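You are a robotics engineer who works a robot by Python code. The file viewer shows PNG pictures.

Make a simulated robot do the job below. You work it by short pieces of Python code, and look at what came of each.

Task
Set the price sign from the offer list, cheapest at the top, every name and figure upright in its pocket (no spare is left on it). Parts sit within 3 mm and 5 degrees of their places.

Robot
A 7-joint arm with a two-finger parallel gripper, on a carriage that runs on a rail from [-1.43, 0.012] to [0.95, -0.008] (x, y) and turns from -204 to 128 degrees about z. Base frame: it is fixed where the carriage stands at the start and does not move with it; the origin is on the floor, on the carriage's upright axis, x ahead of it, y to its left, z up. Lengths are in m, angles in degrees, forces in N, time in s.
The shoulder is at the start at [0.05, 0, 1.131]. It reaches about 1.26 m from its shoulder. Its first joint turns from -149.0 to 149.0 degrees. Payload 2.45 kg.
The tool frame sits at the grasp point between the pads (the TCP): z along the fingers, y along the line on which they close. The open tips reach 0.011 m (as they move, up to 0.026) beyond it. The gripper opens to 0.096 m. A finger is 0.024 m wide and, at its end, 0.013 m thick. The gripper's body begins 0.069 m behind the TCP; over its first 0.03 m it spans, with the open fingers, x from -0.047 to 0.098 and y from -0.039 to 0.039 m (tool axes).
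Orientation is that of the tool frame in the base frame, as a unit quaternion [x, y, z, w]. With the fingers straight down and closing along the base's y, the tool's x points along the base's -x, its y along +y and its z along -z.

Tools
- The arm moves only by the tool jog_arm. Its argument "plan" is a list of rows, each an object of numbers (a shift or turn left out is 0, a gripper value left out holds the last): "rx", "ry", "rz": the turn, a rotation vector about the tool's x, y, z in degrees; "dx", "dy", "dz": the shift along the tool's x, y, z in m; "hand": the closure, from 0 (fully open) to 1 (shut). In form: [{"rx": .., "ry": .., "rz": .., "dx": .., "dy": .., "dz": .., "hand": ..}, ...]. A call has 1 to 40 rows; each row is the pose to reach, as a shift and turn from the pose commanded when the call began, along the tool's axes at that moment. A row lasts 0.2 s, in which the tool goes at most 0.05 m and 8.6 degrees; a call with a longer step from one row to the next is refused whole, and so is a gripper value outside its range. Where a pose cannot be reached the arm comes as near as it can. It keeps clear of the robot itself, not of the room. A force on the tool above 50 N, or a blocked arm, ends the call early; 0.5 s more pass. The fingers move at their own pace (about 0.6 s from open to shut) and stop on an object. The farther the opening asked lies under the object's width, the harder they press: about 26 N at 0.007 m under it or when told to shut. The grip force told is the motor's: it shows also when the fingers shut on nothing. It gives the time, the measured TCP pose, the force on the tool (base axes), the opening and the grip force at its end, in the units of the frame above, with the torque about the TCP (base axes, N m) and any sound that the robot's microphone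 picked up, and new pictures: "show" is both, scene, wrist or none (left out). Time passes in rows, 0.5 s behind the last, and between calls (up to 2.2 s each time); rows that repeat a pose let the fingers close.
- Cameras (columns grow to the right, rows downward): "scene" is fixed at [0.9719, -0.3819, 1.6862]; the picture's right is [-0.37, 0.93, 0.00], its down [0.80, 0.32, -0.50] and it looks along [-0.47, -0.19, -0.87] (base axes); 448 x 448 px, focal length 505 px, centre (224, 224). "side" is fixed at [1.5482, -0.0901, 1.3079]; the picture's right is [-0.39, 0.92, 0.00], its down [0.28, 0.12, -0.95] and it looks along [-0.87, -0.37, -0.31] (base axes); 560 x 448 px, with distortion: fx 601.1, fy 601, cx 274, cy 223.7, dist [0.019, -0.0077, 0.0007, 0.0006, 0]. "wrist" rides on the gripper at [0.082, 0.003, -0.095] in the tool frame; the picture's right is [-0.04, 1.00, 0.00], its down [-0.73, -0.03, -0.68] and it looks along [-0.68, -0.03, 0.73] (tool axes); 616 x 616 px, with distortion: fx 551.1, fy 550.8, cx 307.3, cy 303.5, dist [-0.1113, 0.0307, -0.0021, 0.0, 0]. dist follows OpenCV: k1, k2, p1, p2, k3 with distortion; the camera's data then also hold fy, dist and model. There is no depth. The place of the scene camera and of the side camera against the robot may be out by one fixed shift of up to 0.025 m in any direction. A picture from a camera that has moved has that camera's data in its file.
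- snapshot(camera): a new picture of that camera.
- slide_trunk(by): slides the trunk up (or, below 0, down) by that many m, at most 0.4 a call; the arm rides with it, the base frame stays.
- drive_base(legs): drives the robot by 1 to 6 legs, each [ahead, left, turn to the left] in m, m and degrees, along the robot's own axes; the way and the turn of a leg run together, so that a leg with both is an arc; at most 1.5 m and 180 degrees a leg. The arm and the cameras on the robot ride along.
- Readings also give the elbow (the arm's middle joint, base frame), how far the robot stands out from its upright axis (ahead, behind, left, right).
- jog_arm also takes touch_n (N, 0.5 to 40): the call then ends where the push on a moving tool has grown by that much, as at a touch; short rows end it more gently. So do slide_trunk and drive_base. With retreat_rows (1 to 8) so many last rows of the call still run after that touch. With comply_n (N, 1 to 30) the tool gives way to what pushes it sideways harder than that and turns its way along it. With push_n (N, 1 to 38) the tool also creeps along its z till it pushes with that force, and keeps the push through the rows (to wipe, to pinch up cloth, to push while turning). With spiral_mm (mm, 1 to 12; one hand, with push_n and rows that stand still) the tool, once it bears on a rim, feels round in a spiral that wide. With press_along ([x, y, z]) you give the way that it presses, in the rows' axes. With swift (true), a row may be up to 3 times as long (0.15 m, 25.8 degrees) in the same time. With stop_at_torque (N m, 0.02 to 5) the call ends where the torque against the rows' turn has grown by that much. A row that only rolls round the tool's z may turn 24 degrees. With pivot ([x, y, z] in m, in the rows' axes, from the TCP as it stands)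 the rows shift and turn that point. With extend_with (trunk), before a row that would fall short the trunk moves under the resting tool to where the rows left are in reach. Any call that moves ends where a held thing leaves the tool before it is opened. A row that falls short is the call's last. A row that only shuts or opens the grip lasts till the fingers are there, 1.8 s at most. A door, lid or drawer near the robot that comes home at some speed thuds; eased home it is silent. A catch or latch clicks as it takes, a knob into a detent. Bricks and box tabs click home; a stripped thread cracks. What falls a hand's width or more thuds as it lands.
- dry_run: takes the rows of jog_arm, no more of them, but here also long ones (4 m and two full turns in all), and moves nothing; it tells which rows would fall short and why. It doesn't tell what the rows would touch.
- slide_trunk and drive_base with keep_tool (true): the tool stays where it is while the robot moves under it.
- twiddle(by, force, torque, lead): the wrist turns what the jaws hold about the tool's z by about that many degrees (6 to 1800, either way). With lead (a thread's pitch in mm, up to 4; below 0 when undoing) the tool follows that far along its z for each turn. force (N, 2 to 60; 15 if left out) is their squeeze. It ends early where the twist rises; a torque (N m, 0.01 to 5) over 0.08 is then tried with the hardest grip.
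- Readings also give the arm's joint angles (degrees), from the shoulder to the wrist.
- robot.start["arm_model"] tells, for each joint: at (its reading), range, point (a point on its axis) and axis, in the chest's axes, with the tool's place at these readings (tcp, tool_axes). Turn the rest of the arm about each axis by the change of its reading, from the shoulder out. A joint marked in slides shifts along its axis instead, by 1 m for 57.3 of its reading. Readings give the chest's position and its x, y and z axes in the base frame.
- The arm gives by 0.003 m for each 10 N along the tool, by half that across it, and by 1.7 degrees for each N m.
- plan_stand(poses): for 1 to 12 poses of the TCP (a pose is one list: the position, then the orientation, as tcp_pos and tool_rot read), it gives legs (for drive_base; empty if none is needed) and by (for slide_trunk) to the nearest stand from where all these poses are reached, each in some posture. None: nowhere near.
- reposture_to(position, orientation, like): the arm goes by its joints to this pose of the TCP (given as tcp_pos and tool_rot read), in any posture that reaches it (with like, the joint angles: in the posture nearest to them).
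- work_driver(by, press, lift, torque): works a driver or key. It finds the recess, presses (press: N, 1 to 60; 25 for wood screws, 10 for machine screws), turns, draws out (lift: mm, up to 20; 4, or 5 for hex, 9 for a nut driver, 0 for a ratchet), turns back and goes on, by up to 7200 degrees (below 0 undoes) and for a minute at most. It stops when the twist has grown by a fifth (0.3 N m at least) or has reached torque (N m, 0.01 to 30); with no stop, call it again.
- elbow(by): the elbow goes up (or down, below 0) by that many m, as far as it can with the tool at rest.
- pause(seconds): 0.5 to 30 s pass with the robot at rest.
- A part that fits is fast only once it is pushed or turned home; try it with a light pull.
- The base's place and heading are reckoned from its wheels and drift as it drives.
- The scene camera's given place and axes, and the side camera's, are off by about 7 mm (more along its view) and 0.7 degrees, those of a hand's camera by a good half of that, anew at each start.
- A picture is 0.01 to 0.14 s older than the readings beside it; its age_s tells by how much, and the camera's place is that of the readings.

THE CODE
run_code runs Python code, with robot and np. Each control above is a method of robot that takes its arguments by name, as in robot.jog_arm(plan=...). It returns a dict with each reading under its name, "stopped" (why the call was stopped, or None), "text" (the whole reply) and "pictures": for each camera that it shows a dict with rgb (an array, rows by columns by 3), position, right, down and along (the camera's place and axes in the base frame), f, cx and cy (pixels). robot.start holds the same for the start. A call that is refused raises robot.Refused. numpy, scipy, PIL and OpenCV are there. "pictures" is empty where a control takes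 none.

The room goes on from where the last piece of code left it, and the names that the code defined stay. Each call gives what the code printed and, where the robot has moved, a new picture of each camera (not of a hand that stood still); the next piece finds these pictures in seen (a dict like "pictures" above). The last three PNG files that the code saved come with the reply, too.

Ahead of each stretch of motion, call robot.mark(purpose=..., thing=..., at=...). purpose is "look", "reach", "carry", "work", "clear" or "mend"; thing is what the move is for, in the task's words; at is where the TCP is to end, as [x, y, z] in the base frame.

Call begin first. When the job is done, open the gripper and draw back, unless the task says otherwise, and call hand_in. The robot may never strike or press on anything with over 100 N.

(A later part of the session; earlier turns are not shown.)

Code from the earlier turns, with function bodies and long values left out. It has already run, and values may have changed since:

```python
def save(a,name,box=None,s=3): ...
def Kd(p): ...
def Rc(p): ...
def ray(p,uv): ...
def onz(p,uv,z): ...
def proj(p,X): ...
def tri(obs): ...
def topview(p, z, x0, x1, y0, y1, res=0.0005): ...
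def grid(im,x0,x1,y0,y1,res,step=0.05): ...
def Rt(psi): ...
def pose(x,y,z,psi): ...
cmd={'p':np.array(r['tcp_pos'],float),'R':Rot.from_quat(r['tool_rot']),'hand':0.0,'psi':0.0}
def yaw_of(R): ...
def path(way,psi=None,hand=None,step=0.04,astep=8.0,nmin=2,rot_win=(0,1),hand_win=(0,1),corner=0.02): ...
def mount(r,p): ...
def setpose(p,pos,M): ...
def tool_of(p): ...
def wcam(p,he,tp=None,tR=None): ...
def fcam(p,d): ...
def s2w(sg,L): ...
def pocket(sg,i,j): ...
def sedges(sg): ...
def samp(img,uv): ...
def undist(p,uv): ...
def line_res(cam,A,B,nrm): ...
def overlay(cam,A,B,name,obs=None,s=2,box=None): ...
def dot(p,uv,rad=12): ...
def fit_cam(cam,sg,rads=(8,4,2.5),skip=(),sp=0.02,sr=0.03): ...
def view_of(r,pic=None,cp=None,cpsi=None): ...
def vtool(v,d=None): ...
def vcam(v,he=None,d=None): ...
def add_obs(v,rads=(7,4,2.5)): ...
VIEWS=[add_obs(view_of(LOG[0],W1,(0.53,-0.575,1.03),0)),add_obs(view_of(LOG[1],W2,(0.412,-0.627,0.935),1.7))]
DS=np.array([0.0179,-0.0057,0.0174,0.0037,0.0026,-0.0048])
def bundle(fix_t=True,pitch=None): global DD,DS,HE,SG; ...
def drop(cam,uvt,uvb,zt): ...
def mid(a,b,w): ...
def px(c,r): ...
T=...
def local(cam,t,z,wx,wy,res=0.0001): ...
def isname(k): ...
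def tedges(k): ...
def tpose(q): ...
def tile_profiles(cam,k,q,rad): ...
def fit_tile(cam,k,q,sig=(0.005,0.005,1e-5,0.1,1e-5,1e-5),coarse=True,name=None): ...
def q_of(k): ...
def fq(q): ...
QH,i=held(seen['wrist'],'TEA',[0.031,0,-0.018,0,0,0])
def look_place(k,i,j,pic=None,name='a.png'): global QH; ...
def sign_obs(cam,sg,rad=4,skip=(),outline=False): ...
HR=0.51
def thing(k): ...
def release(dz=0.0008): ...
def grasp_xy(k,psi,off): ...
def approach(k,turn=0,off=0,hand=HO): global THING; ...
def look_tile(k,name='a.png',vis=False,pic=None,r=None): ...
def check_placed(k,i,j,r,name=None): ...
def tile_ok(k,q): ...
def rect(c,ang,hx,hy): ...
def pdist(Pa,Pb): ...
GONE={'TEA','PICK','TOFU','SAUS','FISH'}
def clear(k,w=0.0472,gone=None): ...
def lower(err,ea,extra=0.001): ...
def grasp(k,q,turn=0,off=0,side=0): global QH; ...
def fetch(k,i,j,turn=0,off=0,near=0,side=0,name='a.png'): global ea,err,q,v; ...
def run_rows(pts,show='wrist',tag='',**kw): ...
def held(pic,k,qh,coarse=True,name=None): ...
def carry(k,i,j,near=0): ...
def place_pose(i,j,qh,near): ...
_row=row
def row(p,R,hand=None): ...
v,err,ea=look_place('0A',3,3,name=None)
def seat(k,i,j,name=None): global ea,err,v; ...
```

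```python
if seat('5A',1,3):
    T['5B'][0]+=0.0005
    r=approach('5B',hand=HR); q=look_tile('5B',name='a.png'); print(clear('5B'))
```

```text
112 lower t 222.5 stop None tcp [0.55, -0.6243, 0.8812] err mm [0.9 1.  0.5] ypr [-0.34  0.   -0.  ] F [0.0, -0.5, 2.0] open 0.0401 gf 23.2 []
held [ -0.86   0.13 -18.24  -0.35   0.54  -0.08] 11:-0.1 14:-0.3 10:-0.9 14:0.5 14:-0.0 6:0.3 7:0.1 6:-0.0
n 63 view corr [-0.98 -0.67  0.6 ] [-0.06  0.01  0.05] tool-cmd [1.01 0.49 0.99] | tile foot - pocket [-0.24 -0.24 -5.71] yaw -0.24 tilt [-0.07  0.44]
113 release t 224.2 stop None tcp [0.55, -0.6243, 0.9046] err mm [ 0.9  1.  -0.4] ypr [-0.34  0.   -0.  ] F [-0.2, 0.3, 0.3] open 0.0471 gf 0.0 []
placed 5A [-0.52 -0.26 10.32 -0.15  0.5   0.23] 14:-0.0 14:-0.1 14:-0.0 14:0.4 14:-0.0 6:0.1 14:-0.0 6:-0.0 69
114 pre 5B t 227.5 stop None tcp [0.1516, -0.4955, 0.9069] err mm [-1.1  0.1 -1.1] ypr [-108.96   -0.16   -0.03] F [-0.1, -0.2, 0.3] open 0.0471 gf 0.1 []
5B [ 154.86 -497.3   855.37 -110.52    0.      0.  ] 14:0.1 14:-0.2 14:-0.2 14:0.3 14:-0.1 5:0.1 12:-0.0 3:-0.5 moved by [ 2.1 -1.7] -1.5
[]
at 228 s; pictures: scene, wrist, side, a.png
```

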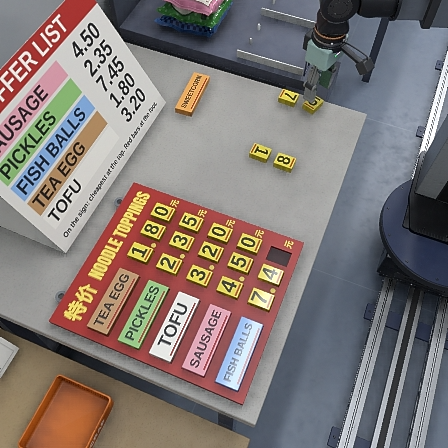

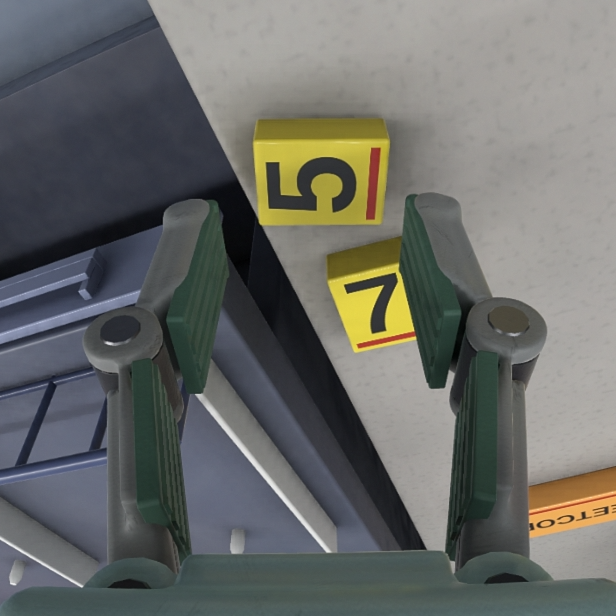

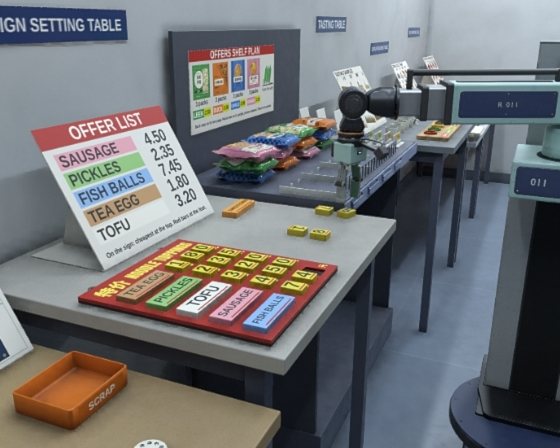

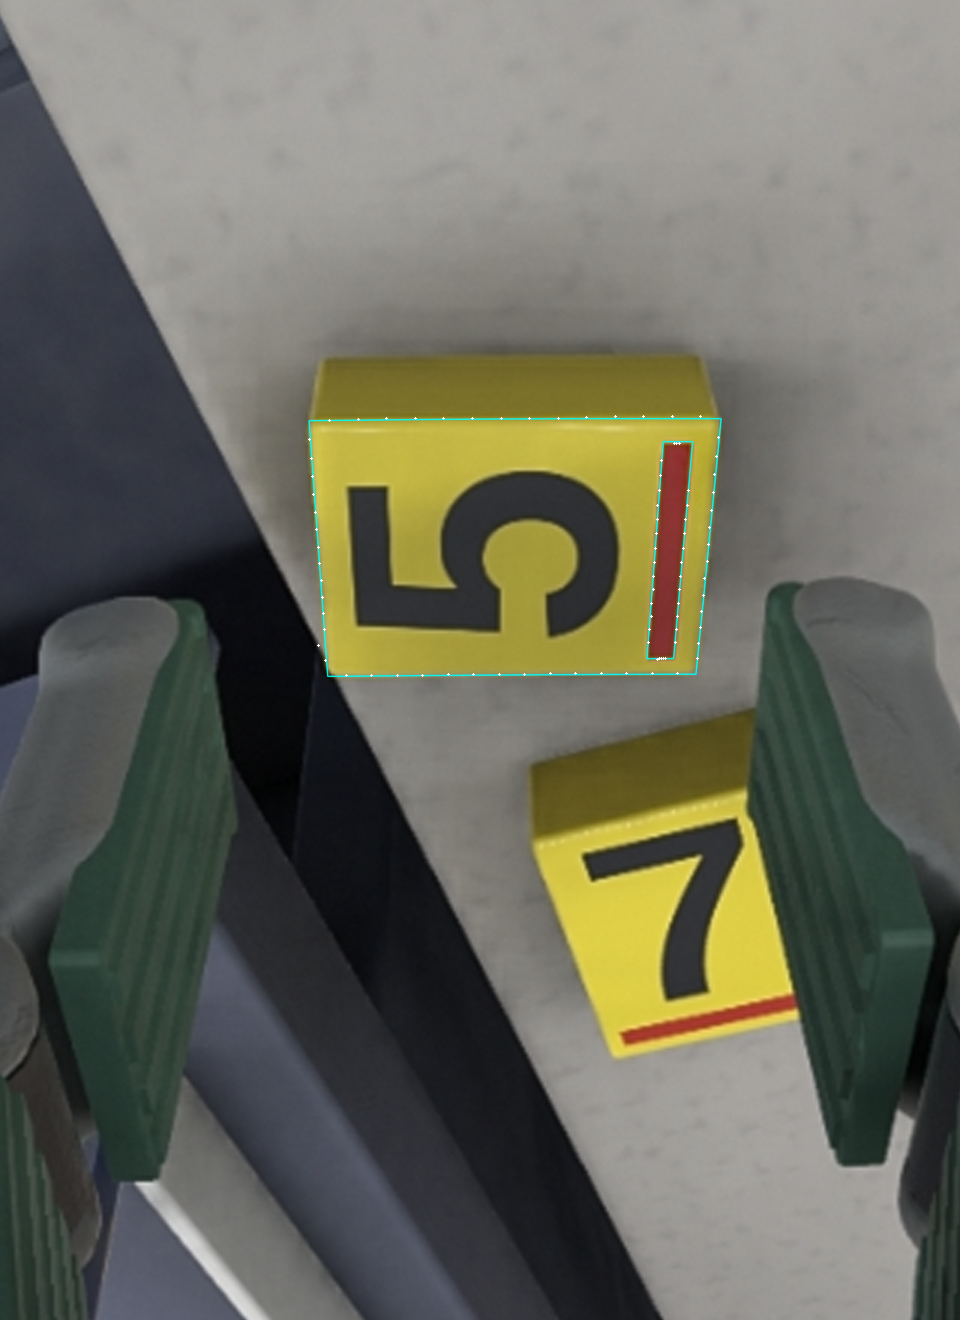

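```python
if grasp('5B',q):
    GONE.add('5B'); r=carry('5B',4,3,near=0); v,err,ea=look_place('5B',4,3,name='a.png')
```

```text
115 down 5B t 228.8 stop None tcp [0.1554, -0.4976, 0.8732] err mm [ 0.5 -0.3 -0.5] ypr [-110.36    0.     -0.  ] F [0.0, -0.1, -0.1] open 0.0471 gf 0.0 []
between fingers [ -0.84  -0.11 -17.41  -0.32  -0.08   0.09] 5:0.0 14:-0.0 5:-0.2 14:0.8 4:-0.0 - 4:0.0 6:-0.1
116 grip 5B t 229.4 stop None tcp [0.1554, -0.4976, 0.8732] err mm [ 0.5 -0.3 -0.5] ypr [-110.36    0.     -0.  ] F [-0.4, -0.3, -0.1] open 0.0399 gf 23.6 []
held [ -0.89   0.03 -16.88  -0.96  -0.03   0.5 ] 3:-0.1 14:-0.0 4:-0.3 14:0.9 2:-0.2 - - 5:-0.2
117 pre place 5B t 233.5 stop None tcp [0.5528, -0.4449, 0.8923] err mm [ 0.7 -0.6  0.1] ypr [ 0.34 -0.11  0.  ] F [-0.7, -1.3, -1.1] open 0.0399 gf 23.2 []
held [ -0.51   0.17 -17.4   -0.68   0.27  -0.12] 14:-0.1 14:-0.2 5:-0.2 14:0.5 5:0.0 6:0.2 2:0.1 -
n 33 view corr [-0.01 -0.01  0.12] [ 0.   -0.03  0.05] tool-cmd [ 0.96 -0.56 -0.05] | tile foot - pocket [ 1.56 -0.37  5.54] yaw 0.24 tilt [-0.2   0.21]
at 233 s; pictures: scene, wrist, side, a.png
```

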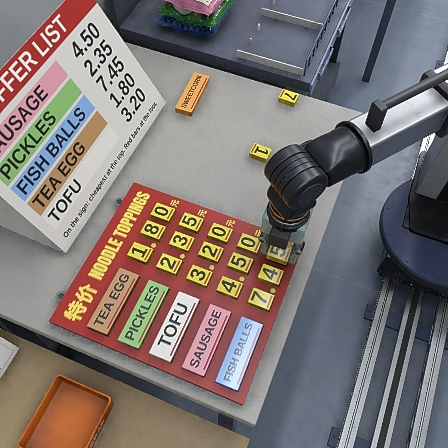

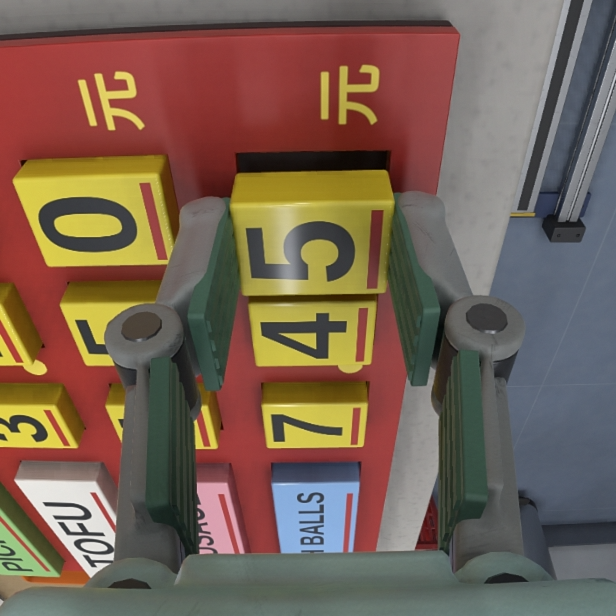

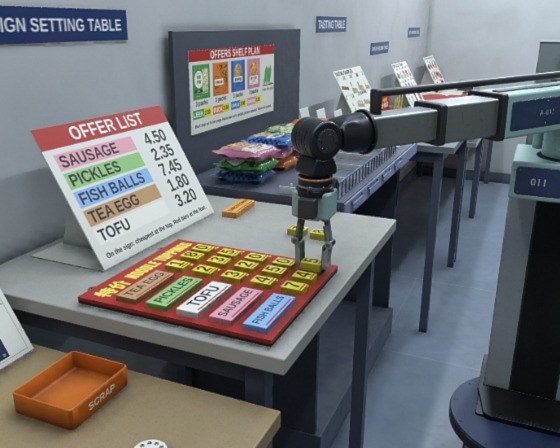

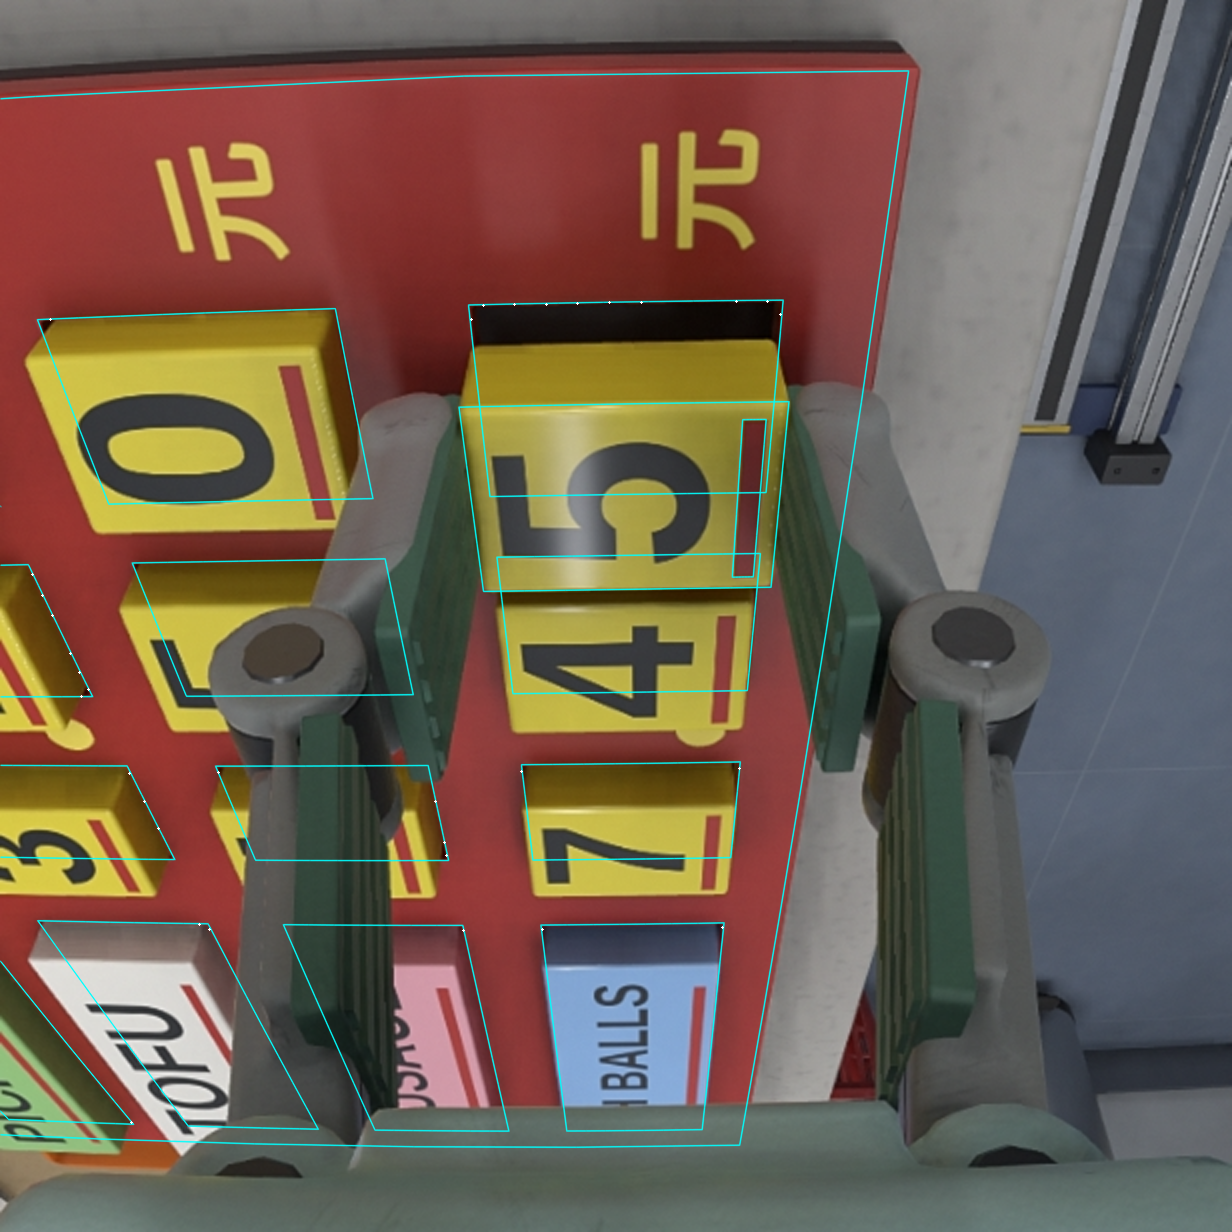

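```python
if seat('5B',4,3):
    robot.mark(purpose='clear',thing='price sign',at=[0.49,-0.45,1.06])
    r=run_rows(path([(cmd['p'][0],cmd['p'][1],0.95),(0.49,-0.45,1.06)],hand=0.0,step=0.04,hand_win=(0.3,1)),tag='clear')
    S=robot.snapshot(camera='scene')['pictures']['scene']
    save(topview(fcam(S,DS),0.863,0.10,0.86,-0.82,-0.37,0.0006),'a.png',s=1)
    D=robot.snapshot(camera='side')['pictures']['side']; save(D['rgb'],'b.png',(20,90,400,360),3)
```

```text
118 lower t 234.6 stop None tcp [0.5521, -0.4444, 0.8812] err mm [ 1.6 -0.3  1.3] ypr [ 0.34 -0.11  0.  ] F [-0.5, 0.9, 1.5] open 0.0399 gf 23.1 []
held [ -0.45   0.17 -17.5   -0.67   0.33  -0.18] 13:0.1 14:-0.2 5:-0.2 14:0.5 3:-0.0 6:0.2 2:0.1 -
n 26 view corr [-0.12  0.35 -0.66] [-0.04 -0.01  0.06] tool-cmd [0.82 0.16 0.47] | tile foot - pocket [-0.08  0.55 -6.33] yaw 0.21 tilt [-0.3   0.23]
119 release t 236.1 stop None tcp [0.5521, -0.4454, 0.9041] err mm [ 1.6 -1.3 -0.9] ypr [ 0.34 -0.11  0.  ] F [0.2, -0.1, 0.1] open 0.0473 gf 0.0 []
placed 5B [-0.59  0.64 10.11  0.27  0.63 -0.04] 14:0.0 14:-0.3 14:-0.1 14:0.3 14:-0.1 6:0.2 14:-0.0 5:-0.0 33
120 clear t 238.1 stop None tcp [0.4898, -0.4507, 1.0591] err mm [-0.2 -0.7 -0.9] ypr [ 0.34 -0.11 -0.11] F [0.2, -0.4, 0.3] open 0.096 gf 0.1 []
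at 238 s; pictures: scene, wrist, side, a.png, b.png
```

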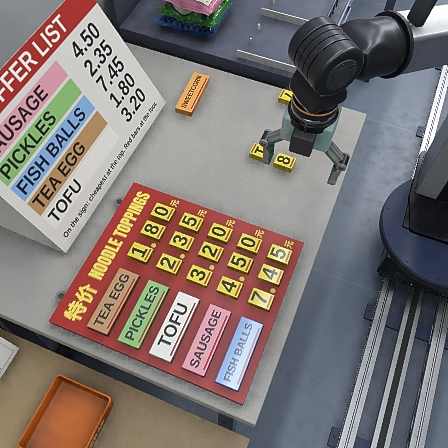

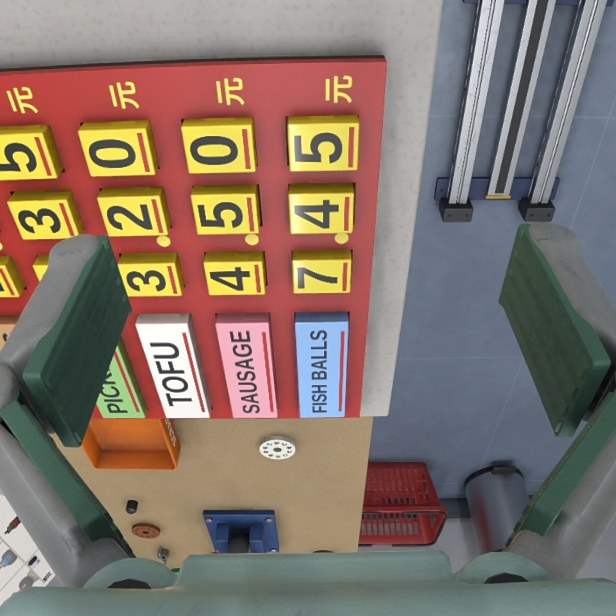

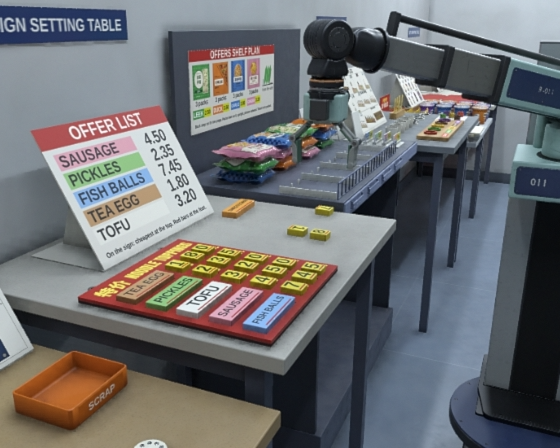

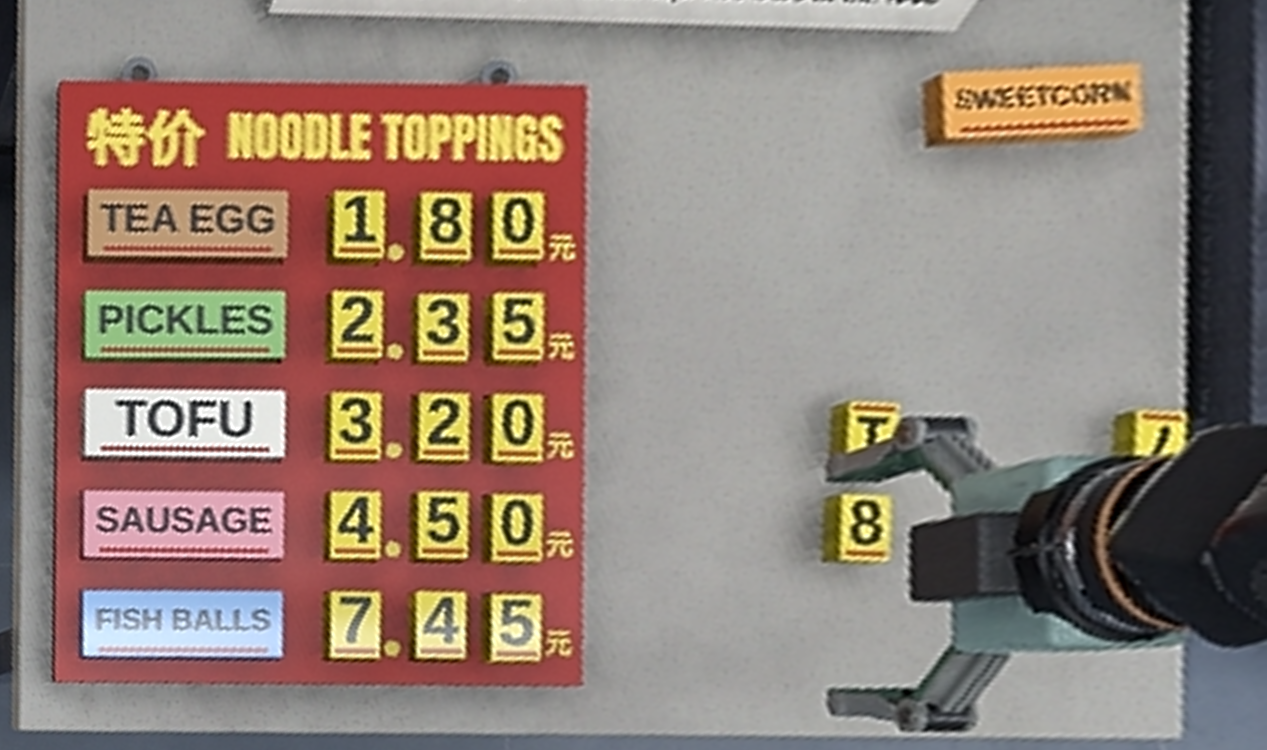

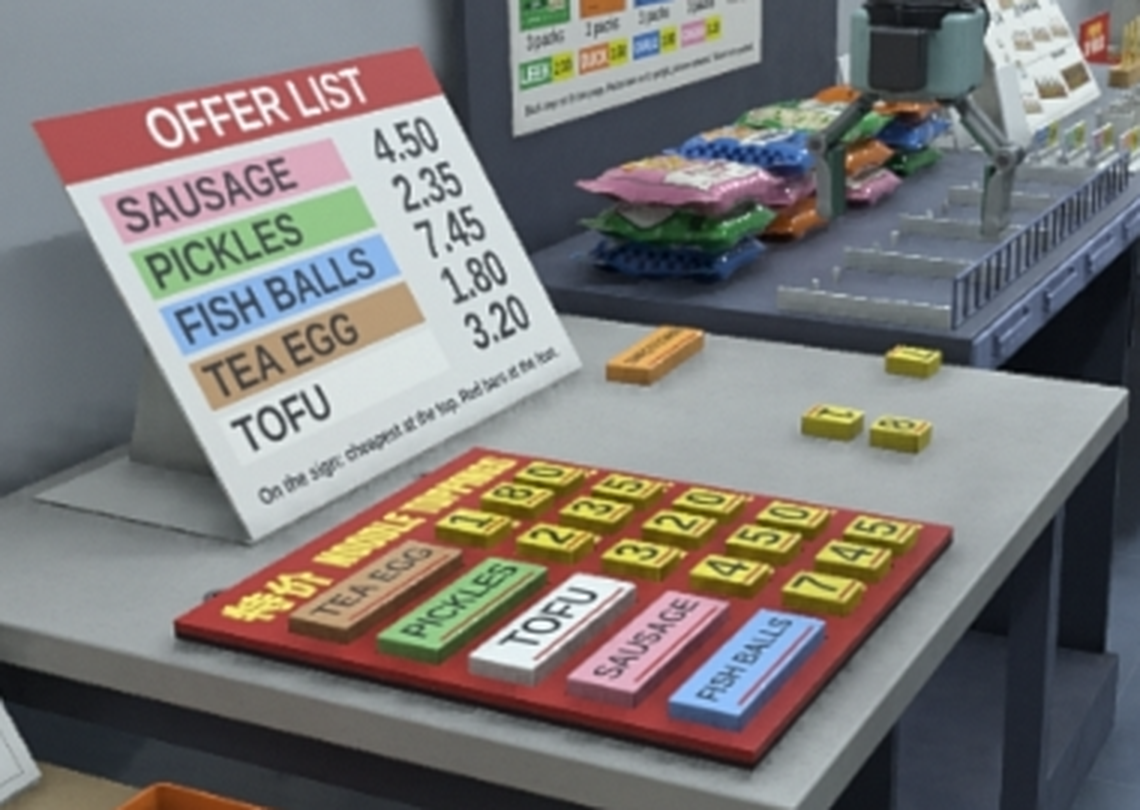

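Request:
hand_in()

```text
Handed in.
```

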